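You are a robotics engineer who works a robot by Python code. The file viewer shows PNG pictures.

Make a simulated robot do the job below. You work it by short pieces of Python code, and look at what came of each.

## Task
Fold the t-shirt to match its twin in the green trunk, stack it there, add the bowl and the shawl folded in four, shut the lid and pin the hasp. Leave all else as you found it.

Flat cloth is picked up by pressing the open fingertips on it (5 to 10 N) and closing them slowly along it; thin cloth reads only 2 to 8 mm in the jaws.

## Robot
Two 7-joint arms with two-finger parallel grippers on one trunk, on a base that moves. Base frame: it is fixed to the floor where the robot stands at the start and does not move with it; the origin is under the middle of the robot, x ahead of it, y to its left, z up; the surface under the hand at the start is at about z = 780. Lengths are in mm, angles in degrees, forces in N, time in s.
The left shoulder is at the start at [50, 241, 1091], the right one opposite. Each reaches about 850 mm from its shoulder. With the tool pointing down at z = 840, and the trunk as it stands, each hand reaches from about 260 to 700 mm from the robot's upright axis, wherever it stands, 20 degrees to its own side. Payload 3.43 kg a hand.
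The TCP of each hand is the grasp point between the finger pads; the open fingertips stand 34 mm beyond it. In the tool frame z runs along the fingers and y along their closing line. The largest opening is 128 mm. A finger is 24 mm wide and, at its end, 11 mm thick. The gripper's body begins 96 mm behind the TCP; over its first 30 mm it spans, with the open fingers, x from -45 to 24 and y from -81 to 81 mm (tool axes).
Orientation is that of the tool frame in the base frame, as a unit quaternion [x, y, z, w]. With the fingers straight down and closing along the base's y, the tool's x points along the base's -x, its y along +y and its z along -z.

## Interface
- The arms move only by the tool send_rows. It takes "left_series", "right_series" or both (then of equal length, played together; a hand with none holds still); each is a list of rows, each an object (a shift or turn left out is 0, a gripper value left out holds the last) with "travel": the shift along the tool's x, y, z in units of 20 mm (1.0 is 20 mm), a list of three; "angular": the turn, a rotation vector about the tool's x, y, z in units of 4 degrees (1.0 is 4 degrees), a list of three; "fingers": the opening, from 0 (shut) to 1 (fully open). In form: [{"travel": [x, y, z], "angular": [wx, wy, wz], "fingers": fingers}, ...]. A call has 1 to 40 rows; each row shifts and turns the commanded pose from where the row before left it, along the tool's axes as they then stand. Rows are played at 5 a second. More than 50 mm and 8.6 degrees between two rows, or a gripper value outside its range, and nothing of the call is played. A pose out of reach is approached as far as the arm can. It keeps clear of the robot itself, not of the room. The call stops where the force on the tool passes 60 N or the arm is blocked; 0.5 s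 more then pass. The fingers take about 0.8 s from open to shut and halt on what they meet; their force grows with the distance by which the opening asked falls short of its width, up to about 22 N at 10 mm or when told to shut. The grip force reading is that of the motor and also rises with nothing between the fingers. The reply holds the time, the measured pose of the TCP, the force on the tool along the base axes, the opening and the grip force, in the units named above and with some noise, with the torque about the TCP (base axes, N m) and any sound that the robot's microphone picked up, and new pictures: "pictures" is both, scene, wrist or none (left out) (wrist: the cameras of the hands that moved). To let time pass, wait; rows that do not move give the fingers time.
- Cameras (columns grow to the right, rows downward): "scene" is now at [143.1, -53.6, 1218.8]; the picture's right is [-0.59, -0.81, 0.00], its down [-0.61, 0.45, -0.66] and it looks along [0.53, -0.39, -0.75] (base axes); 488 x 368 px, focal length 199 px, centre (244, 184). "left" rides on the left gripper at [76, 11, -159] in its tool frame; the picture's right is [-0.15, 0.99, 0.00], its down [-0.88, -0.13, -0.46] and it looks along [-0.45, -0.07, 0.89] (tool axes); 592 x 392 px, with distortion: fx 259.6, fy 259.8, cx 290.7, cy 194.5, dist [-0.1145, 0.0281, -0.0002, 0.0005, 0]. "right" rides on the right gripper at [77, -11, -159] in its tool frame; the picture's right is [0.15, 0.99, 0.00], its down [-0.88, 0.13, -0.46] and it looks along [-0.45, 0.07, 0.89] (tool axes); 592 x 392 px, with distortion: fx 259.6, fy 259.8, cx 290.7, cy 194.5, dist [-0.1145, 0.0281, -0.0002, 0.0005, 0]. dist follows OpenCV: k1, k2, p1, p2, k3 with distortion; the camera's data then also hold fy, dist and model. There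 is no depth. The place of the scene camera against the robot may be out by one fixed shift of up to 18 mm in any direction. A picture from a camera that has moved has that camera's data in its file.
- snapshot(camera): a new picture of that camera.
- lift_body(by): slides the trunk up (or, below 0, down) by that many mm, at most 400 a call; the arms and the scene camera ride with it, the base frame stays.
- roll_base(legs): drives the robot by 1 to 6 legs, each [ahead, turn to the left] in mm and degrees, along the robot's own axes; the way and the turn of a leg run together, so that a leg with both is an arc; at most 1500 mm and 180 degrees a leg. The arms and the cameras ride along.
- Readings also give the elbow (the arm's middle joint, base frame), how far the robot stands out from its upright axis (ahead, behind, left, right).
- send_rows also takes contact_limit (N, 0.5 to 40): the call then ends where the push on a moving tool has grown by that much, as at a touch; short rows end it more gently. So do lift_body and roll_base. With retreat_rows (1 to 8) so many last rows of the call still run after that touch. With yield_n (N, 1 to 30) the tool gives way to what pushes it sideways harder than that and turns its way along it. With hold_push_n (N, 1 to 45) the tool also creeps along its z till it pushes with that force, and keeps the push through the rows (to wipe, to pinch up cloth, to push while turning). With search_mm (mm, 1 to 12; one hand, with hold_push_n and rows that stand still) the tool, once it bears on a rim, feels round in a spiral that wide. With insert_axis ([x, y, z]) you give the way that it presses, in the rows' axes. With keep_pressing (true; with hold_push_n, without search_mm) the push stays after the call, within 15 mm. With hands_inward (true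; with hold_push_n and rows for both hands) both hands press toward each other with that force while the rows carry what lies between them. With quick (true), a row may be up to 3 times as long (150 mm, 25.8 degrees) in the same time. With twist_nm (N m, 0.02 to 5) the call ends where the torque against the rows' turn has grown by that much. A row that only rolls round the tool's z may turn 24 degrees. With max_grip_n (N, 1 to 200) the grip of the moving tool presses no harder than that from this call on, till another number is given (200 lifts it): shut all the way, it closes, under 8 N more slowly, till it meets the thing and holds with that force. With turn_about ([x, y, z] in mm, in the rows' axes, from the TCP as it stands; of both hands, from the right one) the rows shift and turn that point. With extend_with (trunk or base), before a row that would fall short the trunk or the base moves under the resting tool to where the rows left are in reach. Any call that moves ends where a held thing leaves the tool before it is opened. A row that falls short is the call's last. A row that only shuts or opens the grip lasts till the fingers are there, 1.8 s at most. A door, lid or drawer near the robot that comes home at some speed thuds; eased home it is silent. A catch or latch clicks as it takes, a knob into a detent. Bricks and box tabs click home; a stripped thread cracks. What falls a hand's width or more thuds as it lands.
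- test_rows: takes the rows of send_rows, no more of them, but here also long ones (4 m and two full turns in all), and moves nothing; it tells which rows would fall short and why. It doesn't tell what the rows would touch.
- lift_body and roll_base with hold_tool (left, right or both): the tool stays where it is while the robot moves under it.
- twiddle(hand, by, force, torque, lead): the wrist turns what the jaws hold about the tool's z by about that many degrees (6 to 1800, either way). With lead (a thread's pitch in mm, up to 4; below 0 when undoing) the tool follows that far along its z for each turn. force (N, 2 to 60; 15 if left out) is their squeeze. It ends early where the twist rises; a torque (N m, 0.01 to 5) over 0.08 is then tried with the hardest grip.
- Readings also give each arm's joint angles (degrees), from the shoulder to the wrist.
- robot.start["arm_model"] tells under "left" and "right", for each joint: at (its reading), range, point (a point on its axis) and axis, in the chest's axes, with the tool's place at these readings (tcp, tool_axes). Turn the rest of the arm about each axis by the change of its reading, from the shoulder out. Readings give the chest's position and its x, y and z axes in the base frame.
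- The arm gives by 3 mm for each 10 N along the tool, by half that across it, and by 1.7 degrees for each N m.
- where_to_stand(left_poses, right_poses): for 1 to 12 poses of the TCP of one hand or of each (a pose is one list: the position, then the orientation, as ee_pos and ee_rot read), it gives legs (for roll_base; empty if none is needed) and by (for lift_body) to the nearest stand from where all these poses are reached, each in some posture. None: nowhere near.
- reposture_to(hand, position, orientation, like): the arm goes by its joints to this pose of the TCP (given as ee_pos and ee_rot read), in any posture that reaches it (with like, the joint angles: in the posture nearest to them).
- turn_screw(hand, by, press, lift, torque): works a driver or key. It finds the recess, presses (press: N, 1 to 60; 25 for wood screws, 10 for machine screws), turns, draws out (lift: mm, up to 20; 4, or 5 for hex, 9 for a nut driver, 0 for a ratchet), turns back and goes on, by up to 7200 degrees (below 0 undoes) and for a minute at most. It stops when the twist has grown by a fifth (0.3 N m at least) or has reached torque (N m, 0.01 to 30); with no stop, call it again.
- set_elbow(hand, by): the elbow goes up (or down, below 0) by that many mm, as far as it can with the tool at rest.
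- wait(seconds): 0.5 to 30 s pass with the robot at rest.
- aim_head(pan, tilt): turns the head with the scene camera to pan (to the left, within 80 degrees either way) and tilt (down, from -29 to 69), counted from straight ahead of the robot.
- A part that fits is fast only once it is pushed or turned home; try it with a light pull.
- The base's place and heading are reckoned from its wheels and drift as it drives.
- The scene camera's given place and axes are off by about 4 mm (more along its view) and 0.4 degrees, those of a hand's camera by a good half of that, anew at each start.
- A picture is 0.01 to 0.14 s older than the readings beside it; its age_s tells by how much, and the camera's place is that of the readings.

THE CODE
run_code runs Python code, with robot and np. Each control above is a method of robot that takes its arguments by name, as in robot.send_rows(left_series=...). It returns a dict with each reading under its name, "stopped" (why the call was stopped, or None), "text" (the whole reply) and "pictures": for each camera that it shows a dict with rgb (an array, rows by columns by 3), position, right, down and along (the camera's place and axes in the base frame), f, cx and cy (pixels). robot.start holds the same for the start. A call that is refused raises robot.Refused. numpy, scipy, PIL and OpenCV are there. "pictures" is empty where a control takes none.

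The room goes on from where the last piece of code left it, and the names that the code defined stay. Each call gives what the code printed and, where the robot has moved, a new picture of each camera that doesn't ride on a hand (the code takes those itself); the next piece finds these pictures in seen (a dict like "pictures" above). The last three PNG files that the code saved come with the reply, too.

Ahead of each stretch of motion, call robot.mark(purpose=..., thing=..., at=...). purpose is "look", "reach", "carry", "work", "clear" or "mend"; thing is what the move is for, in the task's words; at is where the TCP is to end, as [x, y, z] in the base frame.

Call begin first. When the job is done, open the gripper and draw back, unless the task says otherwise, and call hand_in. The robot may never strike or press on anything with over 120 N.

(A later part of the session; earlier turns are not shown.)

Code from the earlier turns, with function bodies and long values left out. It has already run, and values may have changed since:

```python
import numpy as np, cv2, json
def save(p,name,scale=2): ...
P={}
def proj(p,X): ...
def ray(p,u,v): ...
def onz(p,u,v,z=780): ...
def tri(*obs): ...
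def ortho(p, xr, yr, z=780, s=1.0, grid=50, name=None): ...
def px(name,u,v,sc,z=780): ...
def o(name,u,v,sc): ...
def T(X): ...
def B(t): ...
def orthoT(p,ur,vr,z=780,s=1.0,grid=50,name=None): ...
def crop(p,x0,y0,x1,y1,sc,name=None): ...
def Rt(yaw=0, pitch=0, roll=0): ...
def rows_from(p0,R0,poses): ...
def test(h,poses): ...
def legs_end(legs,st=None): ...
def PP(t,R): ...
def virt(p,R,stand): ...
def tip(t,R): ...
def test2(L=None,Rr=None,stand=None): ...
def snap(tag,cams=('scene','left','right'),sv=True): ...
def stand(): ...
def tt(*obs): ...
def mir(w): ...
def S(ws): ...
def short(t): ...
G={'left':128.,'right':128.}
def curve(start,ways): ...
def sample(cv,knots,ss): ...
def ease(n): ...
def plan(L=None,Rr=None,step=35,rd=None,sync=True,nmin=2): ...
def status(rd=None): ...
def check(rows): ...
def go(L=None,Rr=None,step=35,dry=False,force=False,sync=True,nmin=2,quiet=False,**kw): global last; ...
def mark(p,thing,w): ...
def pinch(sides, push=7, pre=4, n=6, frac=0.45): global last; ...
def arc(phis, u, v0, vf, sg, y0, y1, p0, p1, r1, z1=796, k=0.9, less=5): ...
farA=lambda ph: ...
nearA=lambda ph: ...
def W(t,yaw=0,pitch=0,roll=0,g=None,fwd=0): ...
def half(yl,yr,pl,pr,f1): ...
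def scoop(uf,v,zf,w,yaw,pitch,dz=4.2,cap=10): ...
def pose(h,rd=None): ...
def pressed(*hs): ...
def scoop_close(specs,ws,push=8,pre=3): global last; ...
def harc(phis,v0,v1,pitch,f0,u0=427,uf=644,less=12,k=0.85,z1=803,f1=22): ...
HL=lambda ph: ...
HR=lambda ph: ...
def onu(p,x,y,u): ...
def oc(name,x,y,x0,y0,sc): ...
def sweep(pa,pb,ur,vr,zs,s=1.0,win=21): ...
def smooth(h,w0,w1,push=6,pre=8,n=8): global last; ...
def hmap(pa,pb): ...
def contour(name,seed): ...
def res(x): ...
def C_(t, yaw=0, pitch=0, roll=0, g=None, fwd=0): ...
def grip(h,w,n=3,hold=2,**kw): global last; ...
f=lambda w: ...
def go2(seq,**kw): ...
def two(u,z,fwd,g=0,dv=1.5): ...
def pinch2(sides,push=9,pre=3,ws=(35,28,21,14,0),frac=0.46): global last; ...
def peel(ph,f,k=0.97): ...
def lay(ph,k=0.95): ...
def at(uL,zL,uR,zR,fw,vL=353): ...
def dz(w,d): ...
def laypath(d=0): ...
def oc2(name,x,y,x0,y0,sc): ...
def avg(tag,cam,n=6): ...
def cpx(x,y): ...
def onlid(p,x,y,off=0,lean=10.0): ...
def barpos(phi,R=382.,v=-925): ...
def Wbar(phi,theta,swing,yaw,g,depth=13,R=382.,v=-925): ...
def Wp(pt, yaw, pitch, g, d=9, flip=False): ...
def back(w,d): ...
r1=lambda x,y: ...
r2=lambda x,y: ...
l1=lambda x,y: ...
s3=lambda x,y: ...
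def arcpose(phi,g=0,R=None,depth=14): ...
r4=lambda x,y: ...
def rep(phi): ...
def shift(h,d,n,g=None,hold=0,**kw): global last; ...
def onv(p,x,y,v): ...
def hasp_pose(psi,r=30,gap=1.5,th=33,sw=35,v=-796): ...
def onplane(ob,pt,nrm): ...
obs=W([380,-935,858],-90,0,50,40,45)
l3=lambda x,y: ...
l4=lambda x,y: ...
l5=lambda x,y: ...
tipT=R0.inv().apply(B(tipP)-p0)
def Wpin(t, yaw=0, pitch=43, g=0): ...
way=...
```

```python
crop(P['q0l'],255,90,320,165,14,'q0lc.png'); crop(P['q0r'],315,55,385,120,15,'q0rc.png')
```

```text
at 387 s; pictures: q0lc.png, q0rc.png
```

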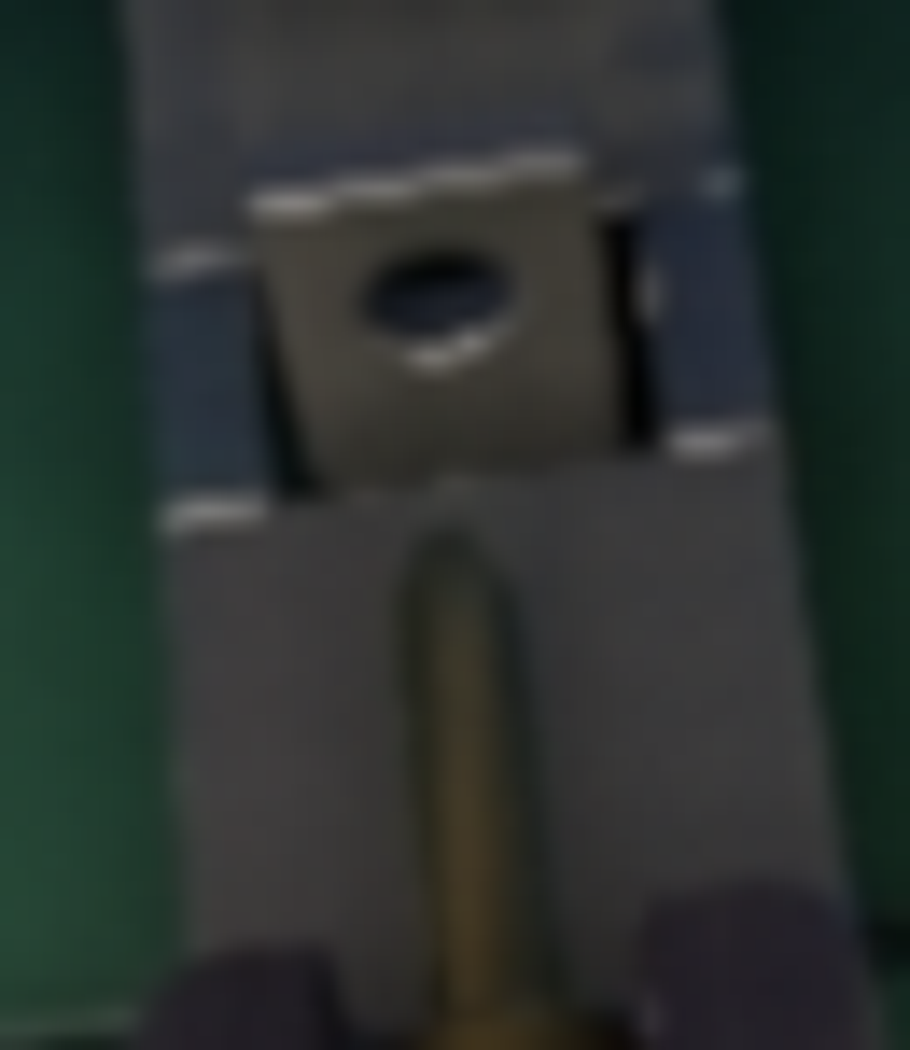

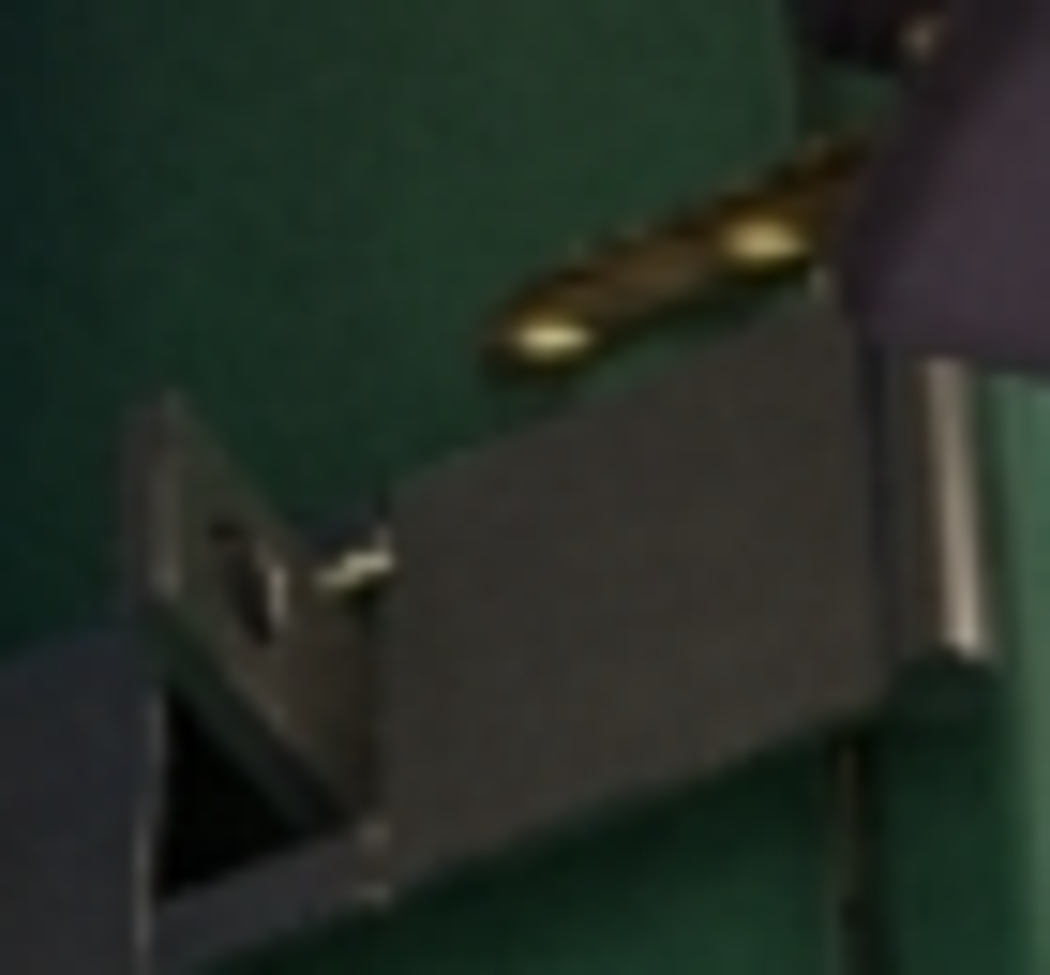

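```python
ql=lambda x,y: oc2('q0l',x,y,255,90,14); qr=lambda x,y: oc2('q0r',x,y,315,55,15)
hole,e1=tt(ql(440,303),qr(250,585)); tp,e2=tt(ql(448,530),qr(483,358))
print('hole',hole,e1,'tip',tp,e2,'diff',hole-tp)
print('shank point',tt(ql(490,900),qr(820,205)))
print('front corners',tt(ql(250,205),qr(160,600)),tt(ql(585,160),qr(172,398)))
p0,R0=pose('left'); print('tip by the hand',T(p0+R0.apply(tipT)))
print('hole dia',np.linalg.norm(onz(*ql(360,310),hole[2])-onz(*ql(520,293),hole[2])))
print('knuckle R',tt(qr(968,650),oc2('n8r',557,398,250,0,7)))
```

```text
hole [ 442.6 -800.9  853.6] [1.8 1.8] tip [ 431.3 -801.3  879.8] [2.2 2.2] diff [ 11.3   0.4 -26.2]
shank point (array([ 431.2, -801.3,  905.7]), array([2.9, 2.9]))
front corners (array([ 431.4, -811.4,  852.7]), array([1.7, 1.7])) (array([ 431.1, -790.3,  853.3]), array([1.6, 1.6]))
tip by the hand [ 434.2 -801.7  874.9]
hole dia 10.352478740208834
knuckle R (array([ 458.2, -821.8,  907. ]), array([0.5, 0.5]))
at 387 s; pictures: none, as the robot has not moved
```

```python
mark('work','pin',Wpin([444,-801.3,822],0))
shift('left',[10,0.3,-20],7,contact_limit=6)
for c in ('left','right'): avg('q1',c,5)
crop(P['q1l'],255,90,320,165,14,'q1lc.png'); crop(P['q1r'],315,55,385,120,15,'q1rc.png')
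```

```text
t 388.5 stopped: None | trunk 1102.1 {}
  left tip [ 446.4 -802.4  895.9] zax [ 67.8  -0.1 -73.5] F [0.4 0.5 0. ] w 16.6 gf 22.0 q [117.4, -12.1, -109.2, 105.3, 82.3, -92.4, 140.0]
  right tip [ 381.9 -936.3  857.8] zax [ 45.9  76.5 -45.2] F [ 1.8 -3.  -0.2] w 38.5 gf 0.0 q [65.6, 74.9, -83.7, 103.3, -32.7, 52.5, -141.9]
  > left joints allow a turn about the tool's z of: [200.0, -40.0]
  > stops so far: 1
at 388 s; pictures: scene, q1lc.png, q1rc.png
```

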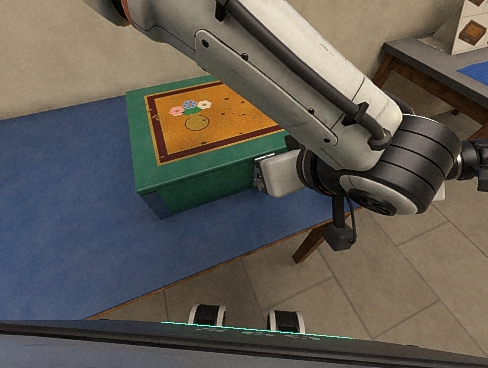

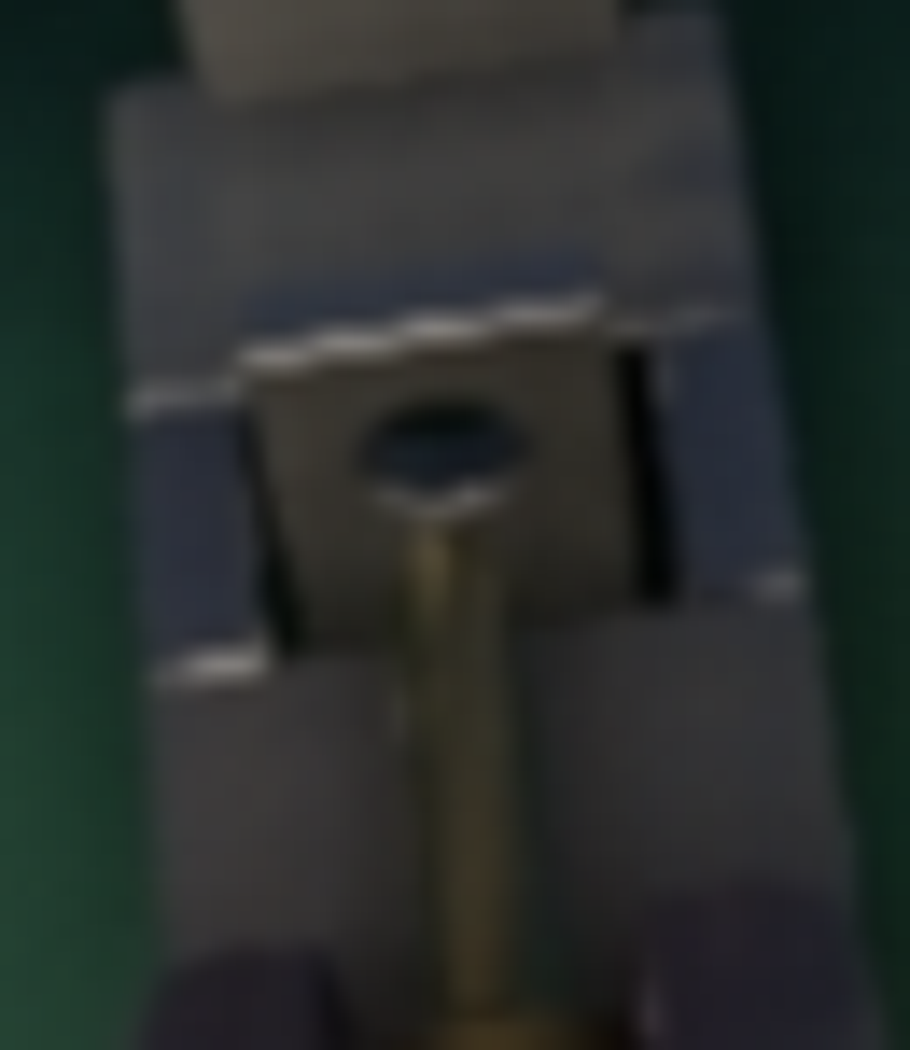

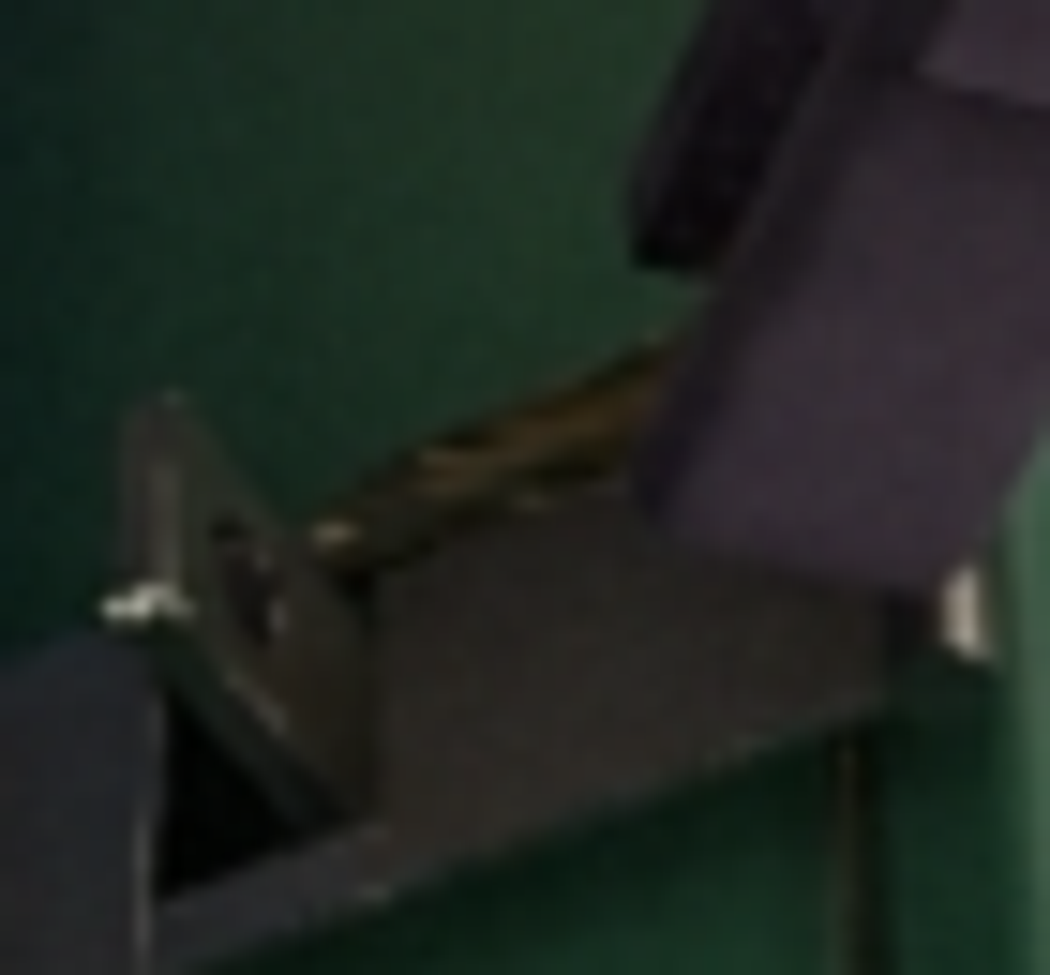

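```python
shift('left',[0.3,0.1,-36],12,contact_limit=6)
for c in ('left','right'): avg('q2',c,4)
crop(P['q2l'],245,110,335,200,11,'q2lc.png'); crop(P['q2r'],290,55,390,135,11,'q2rc.png')
```

```text
t 391.2 stopped: None | trunk 1102.8 {}
  left tip [ 447.3 -802.5  860.7] zax [ 68.   -0.2 -73.3] F [ 0.7 -0.6  1.2] w 16.6 gf 22.2 q [114.2, -14.4, -113.6, 104.7, 79.4, -89.8, 143.1]
  right tip [ 381.9 -936.3  857.8] zax [ 45.9  76.5 -45.2] F [ 1.8 -3.  -0.2] w 38.5 gf 0.1 q [65.5, 74.9, -83.8, 103.2, -32.7, 52.4, -142.0]
  > left joints allow a turn about the tool's z of: [50.0, -30.0]
  > stops so far: 1
at 391 s; pictures: scene, q2lc.png, q2rc.png
```

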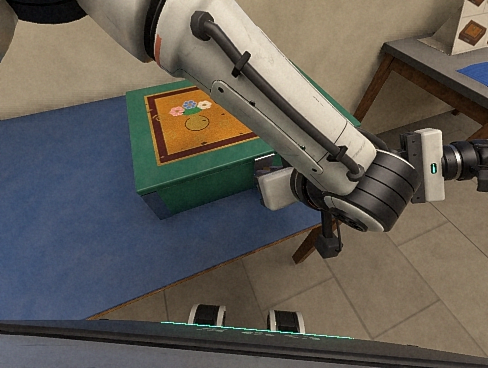

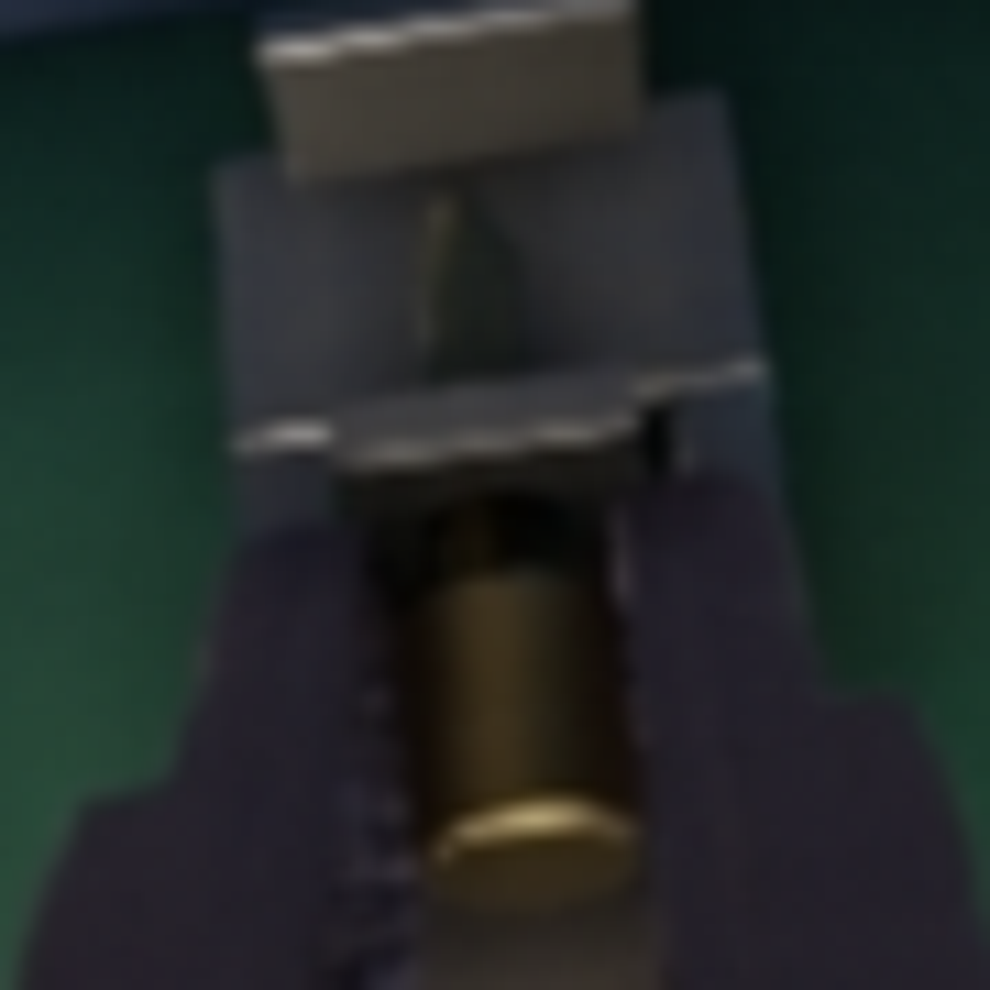

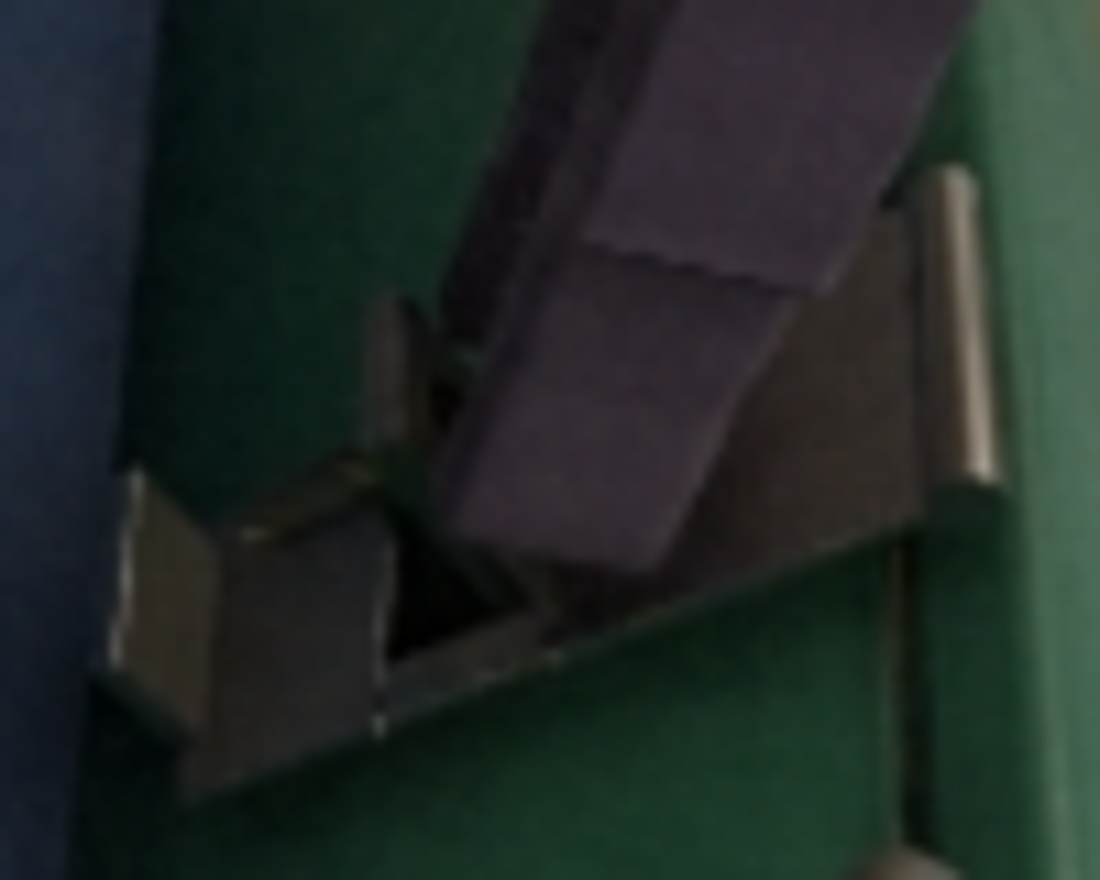

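```python
p0,R0=pose('left'); dd=R0.inv().apply([0,0,-2.])/20
mark('clear','pin',W([400,-790,920]))
last=robot.send_rows(left_series=[{'travel':list(dd),'fingers':0},{'travel':[0,0,0],'fingers':30/128},{'travel':[0,0,0],'fingers':30/128}]); G['left']=30.; status()
for c in ('left','right'): avg('q3',c,4)
crop(P['q3l'],245,110,335,200,11,'q3lc.png'); crop(P['q3r'],290,55,390,135,11,'q3rc.png')
```

```text
t 392.3 stopped: None | trunk 1102.7 {}
  left tip [ 447.  -802.5  857.7] zax [ 68.2   0.  -73.1] F [-0.1 -0.6 -0.9] w 29.6 gf 0.1 q [113.9, -14.7, -114.0, 104.5, 79.2, -89.8, 143.3]
  right tip [ 381.9 -936.2  857.8] zax [ 45.9  76.5 -45.2] F [ 2.2 -2.7  0.3] w 38.5 gf 0.1 q [65.5, 74.9, -83.8, 103.2, -32.7, 52.5, -142.0]
  > left joints allow a turn about the tool's z of: [40.0, -40.0]
  > stops so far: 1
at 392 s; pictures: scene, q3lc.png, q3rc.png
```

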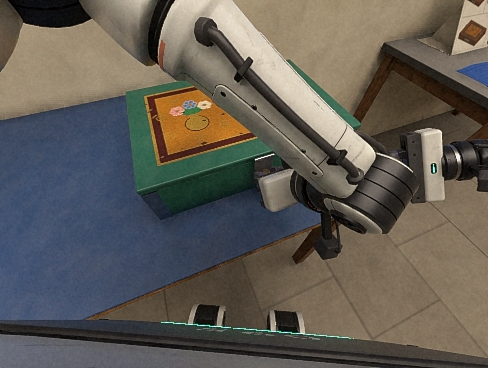

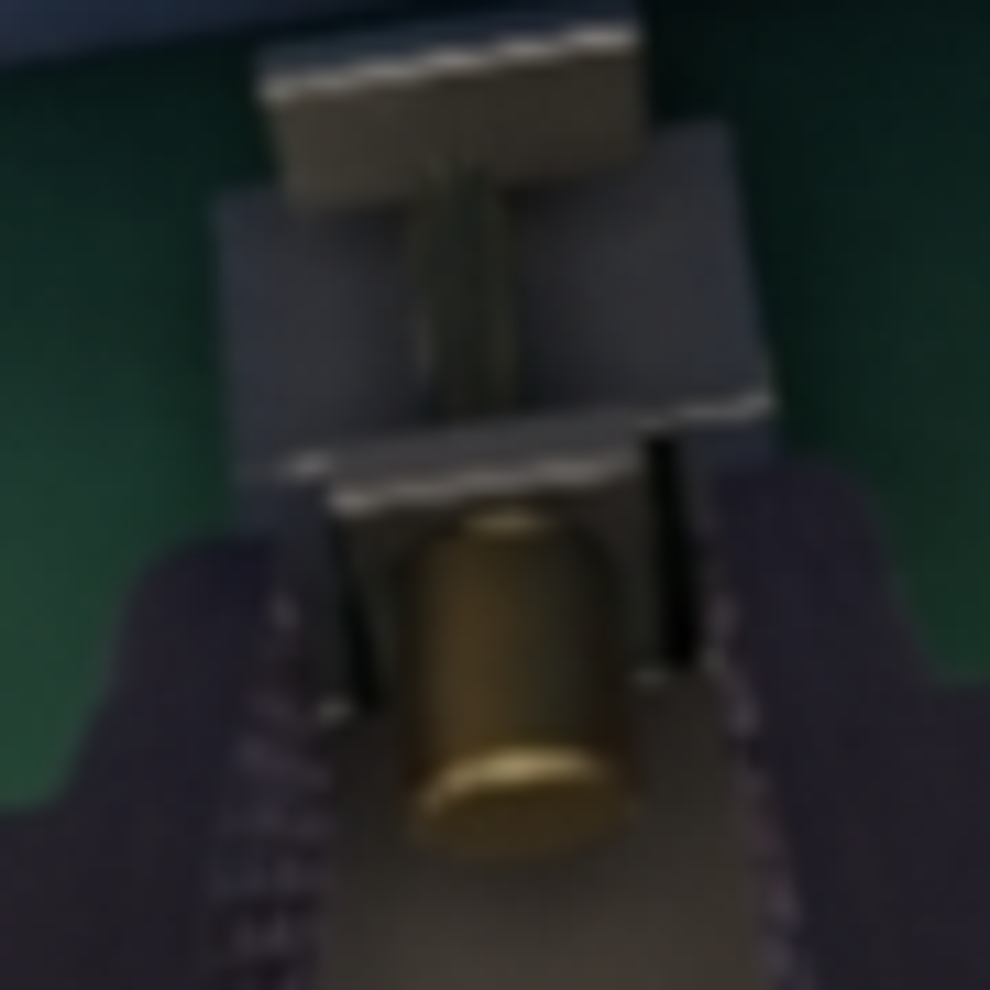

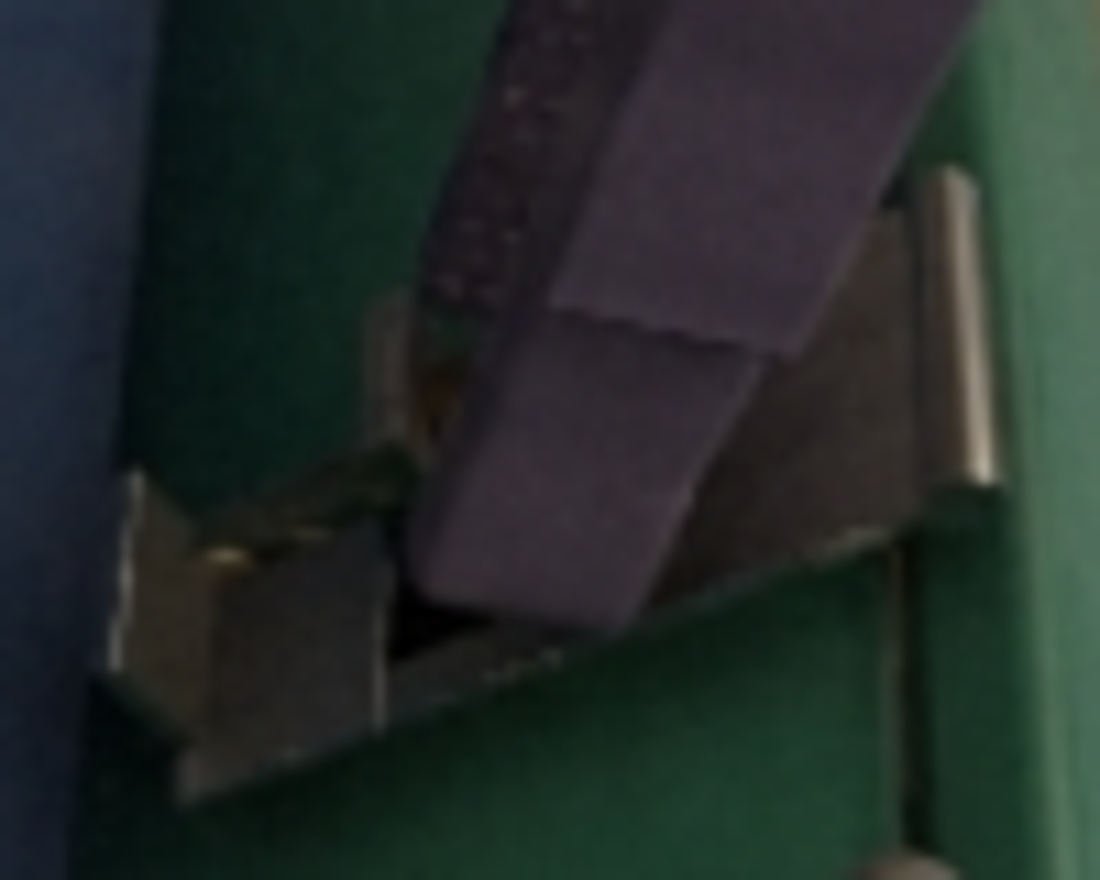

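```python
Lw=[W([432,-802,885],0,42,0,34),W([430,-790,950],-2,33,0,70),W([470,-690,1040],-12,14,0,110)]
Rw=[W([370,-955,872],-90,0,49,50,44),W([345,-995,915],-90,0,44,80,40),W([310,-1040,985],-90,0,34,110,32)]
mark('clear','pin',Lw[-1])
if not go(Lw,Rw,step=30): print('not run')
for c in ('scene','left','right'): avg('q4',c,5)
save(P['q4s'],'q4s.png',3); save(P['q4r'],'q4r.png',2); save(P['q4l'],'q4l.png',2)
```

```text
t 395.5 stopped: None | trunk 1101.6 {}
  left tip [ 469.7 -689.6 1040.1] zax [ 23.6  -5.4 -97. ] F [ 0.9 -0.3 -0.6] w 111.0 gf 0.0 q [121.9, 27.7, -86.2, 109.4, 109.1, -99.1, 96.7]
  right tip [  310.1 -1040.2   984.7] zax [ 43.9  56.2 -70.1] F [ 3.1 -1.9 -0.3] w 108.4 gf 0.1 q [82.8, 88.2, -69.4, 104.8, -47.5, 79.5, -107.6]
  > left joints allow a turn about the tool's z of: [270.0, -80.0]
  > right joints allow a turn about the tool's z of: [280.0, -60.0]
  > stops so far: 1
at 396 s; pictures: scene, q4s.png, q4r.png, q4l.png
```

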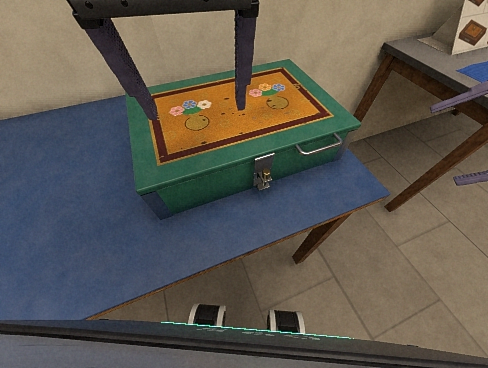

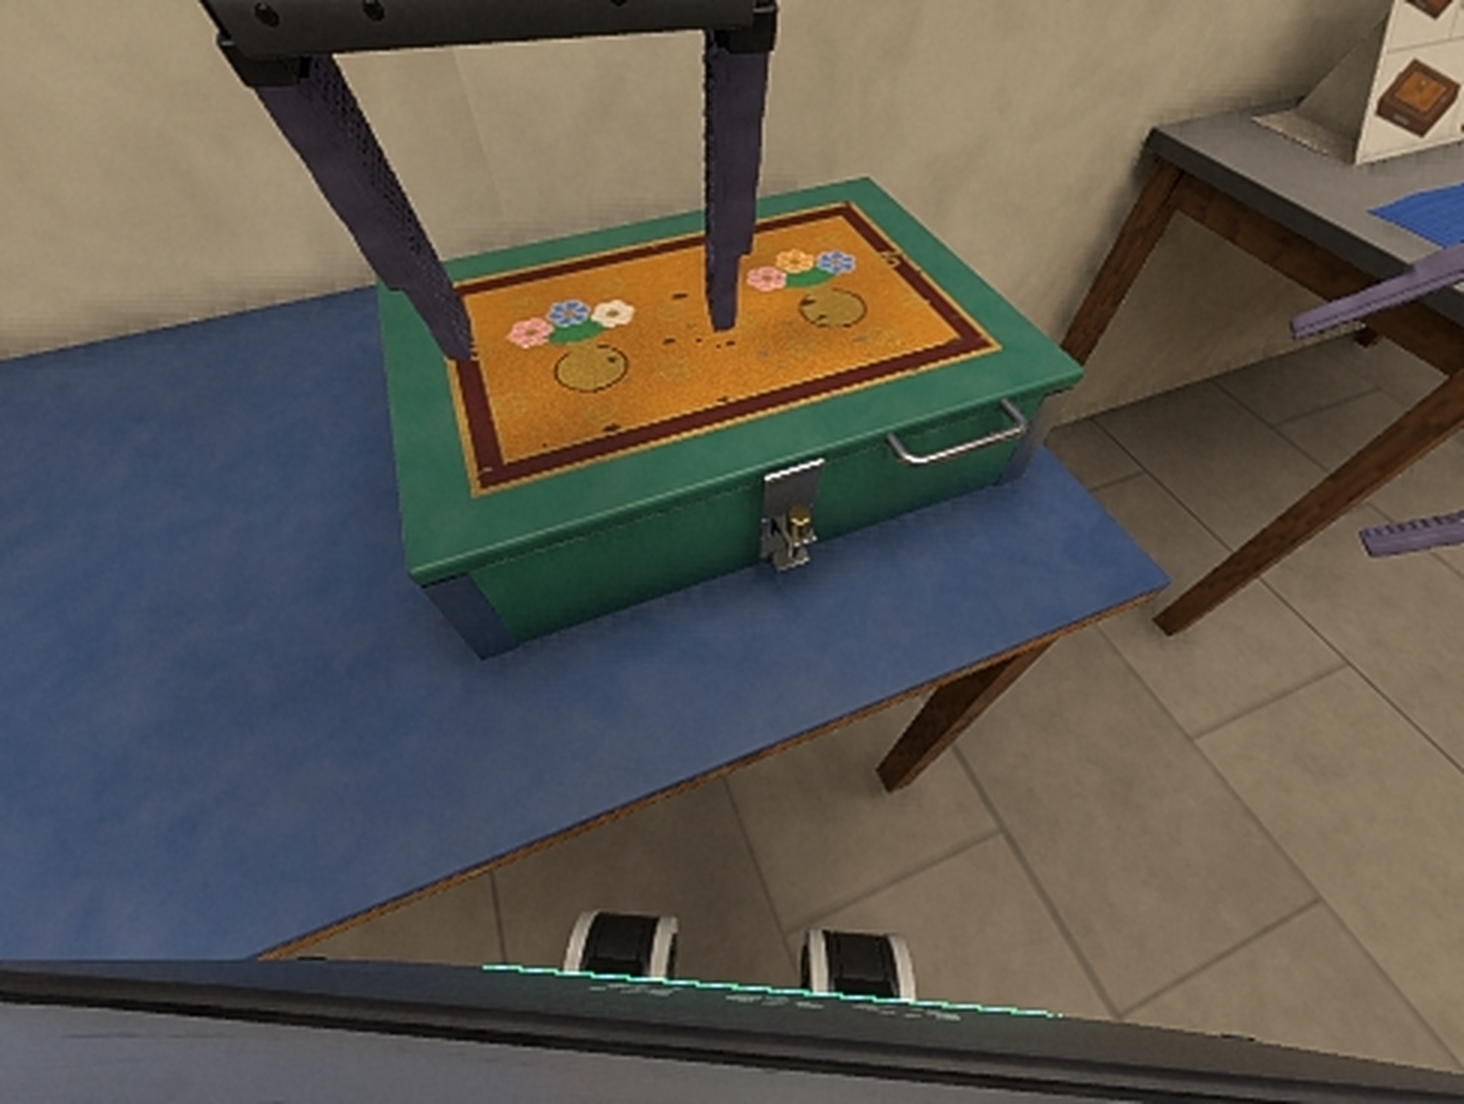

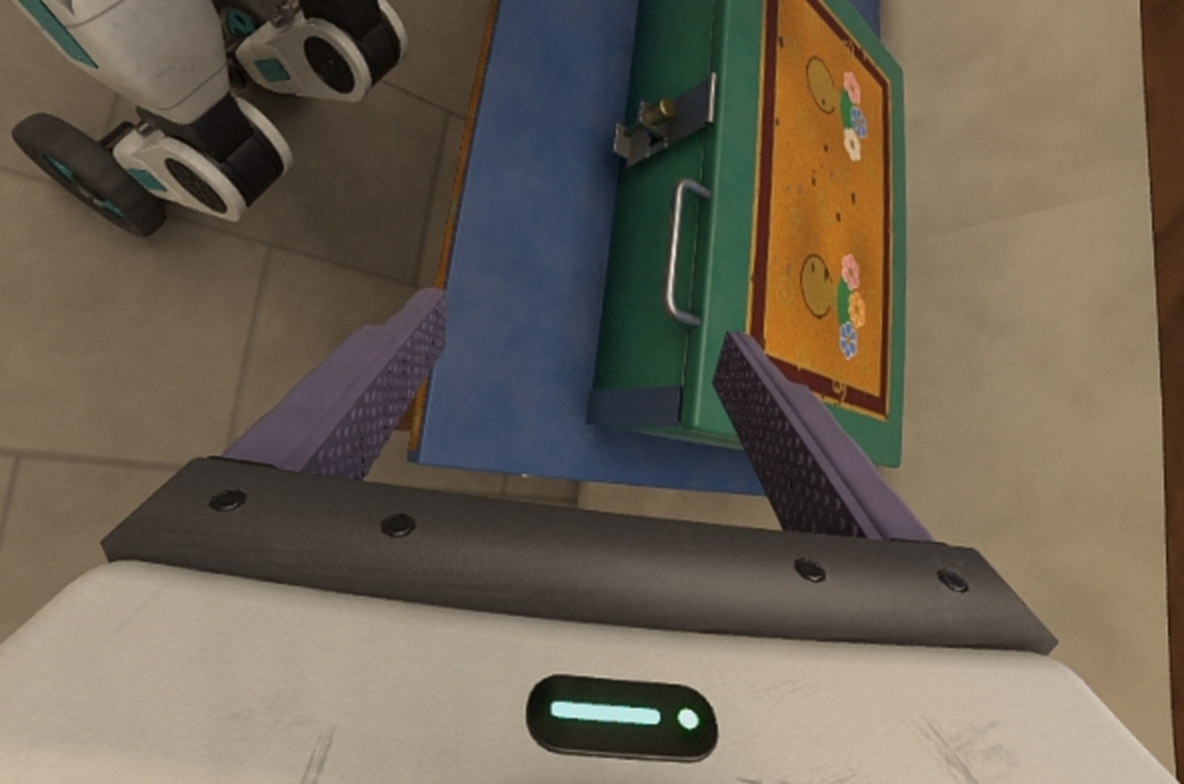

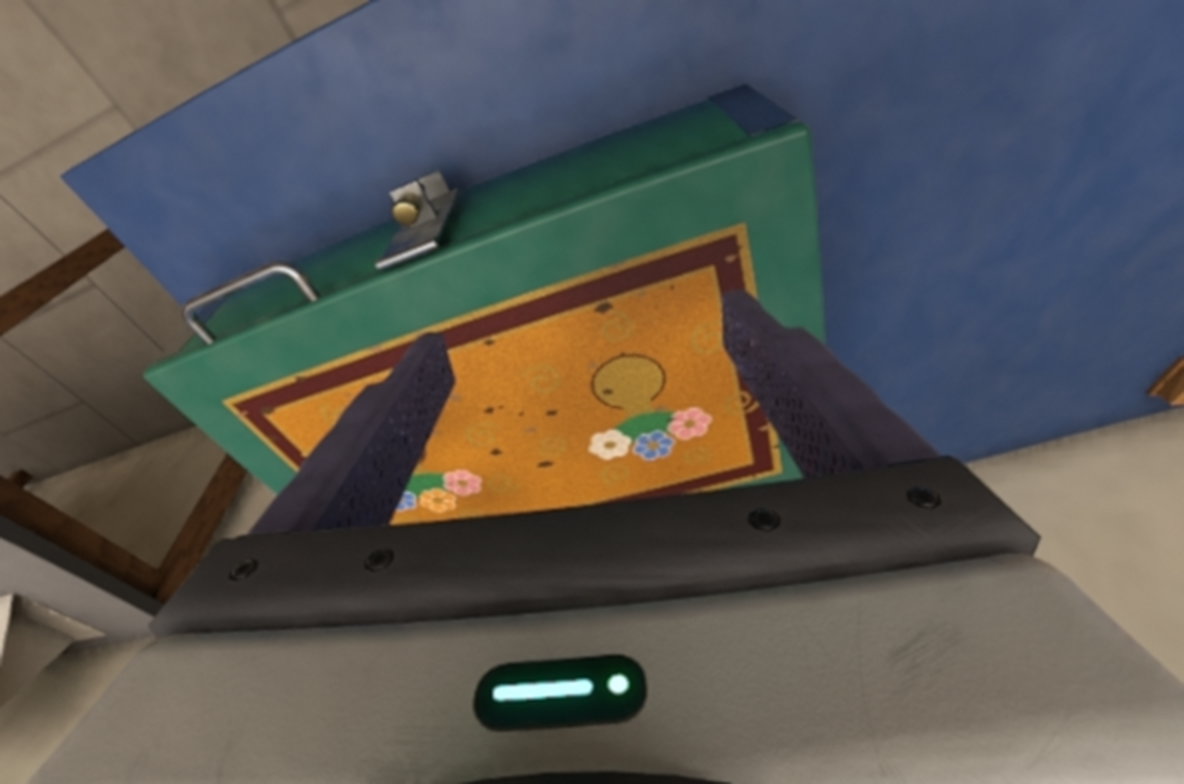

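Request:
hand_in()

```text
Handed in.
```

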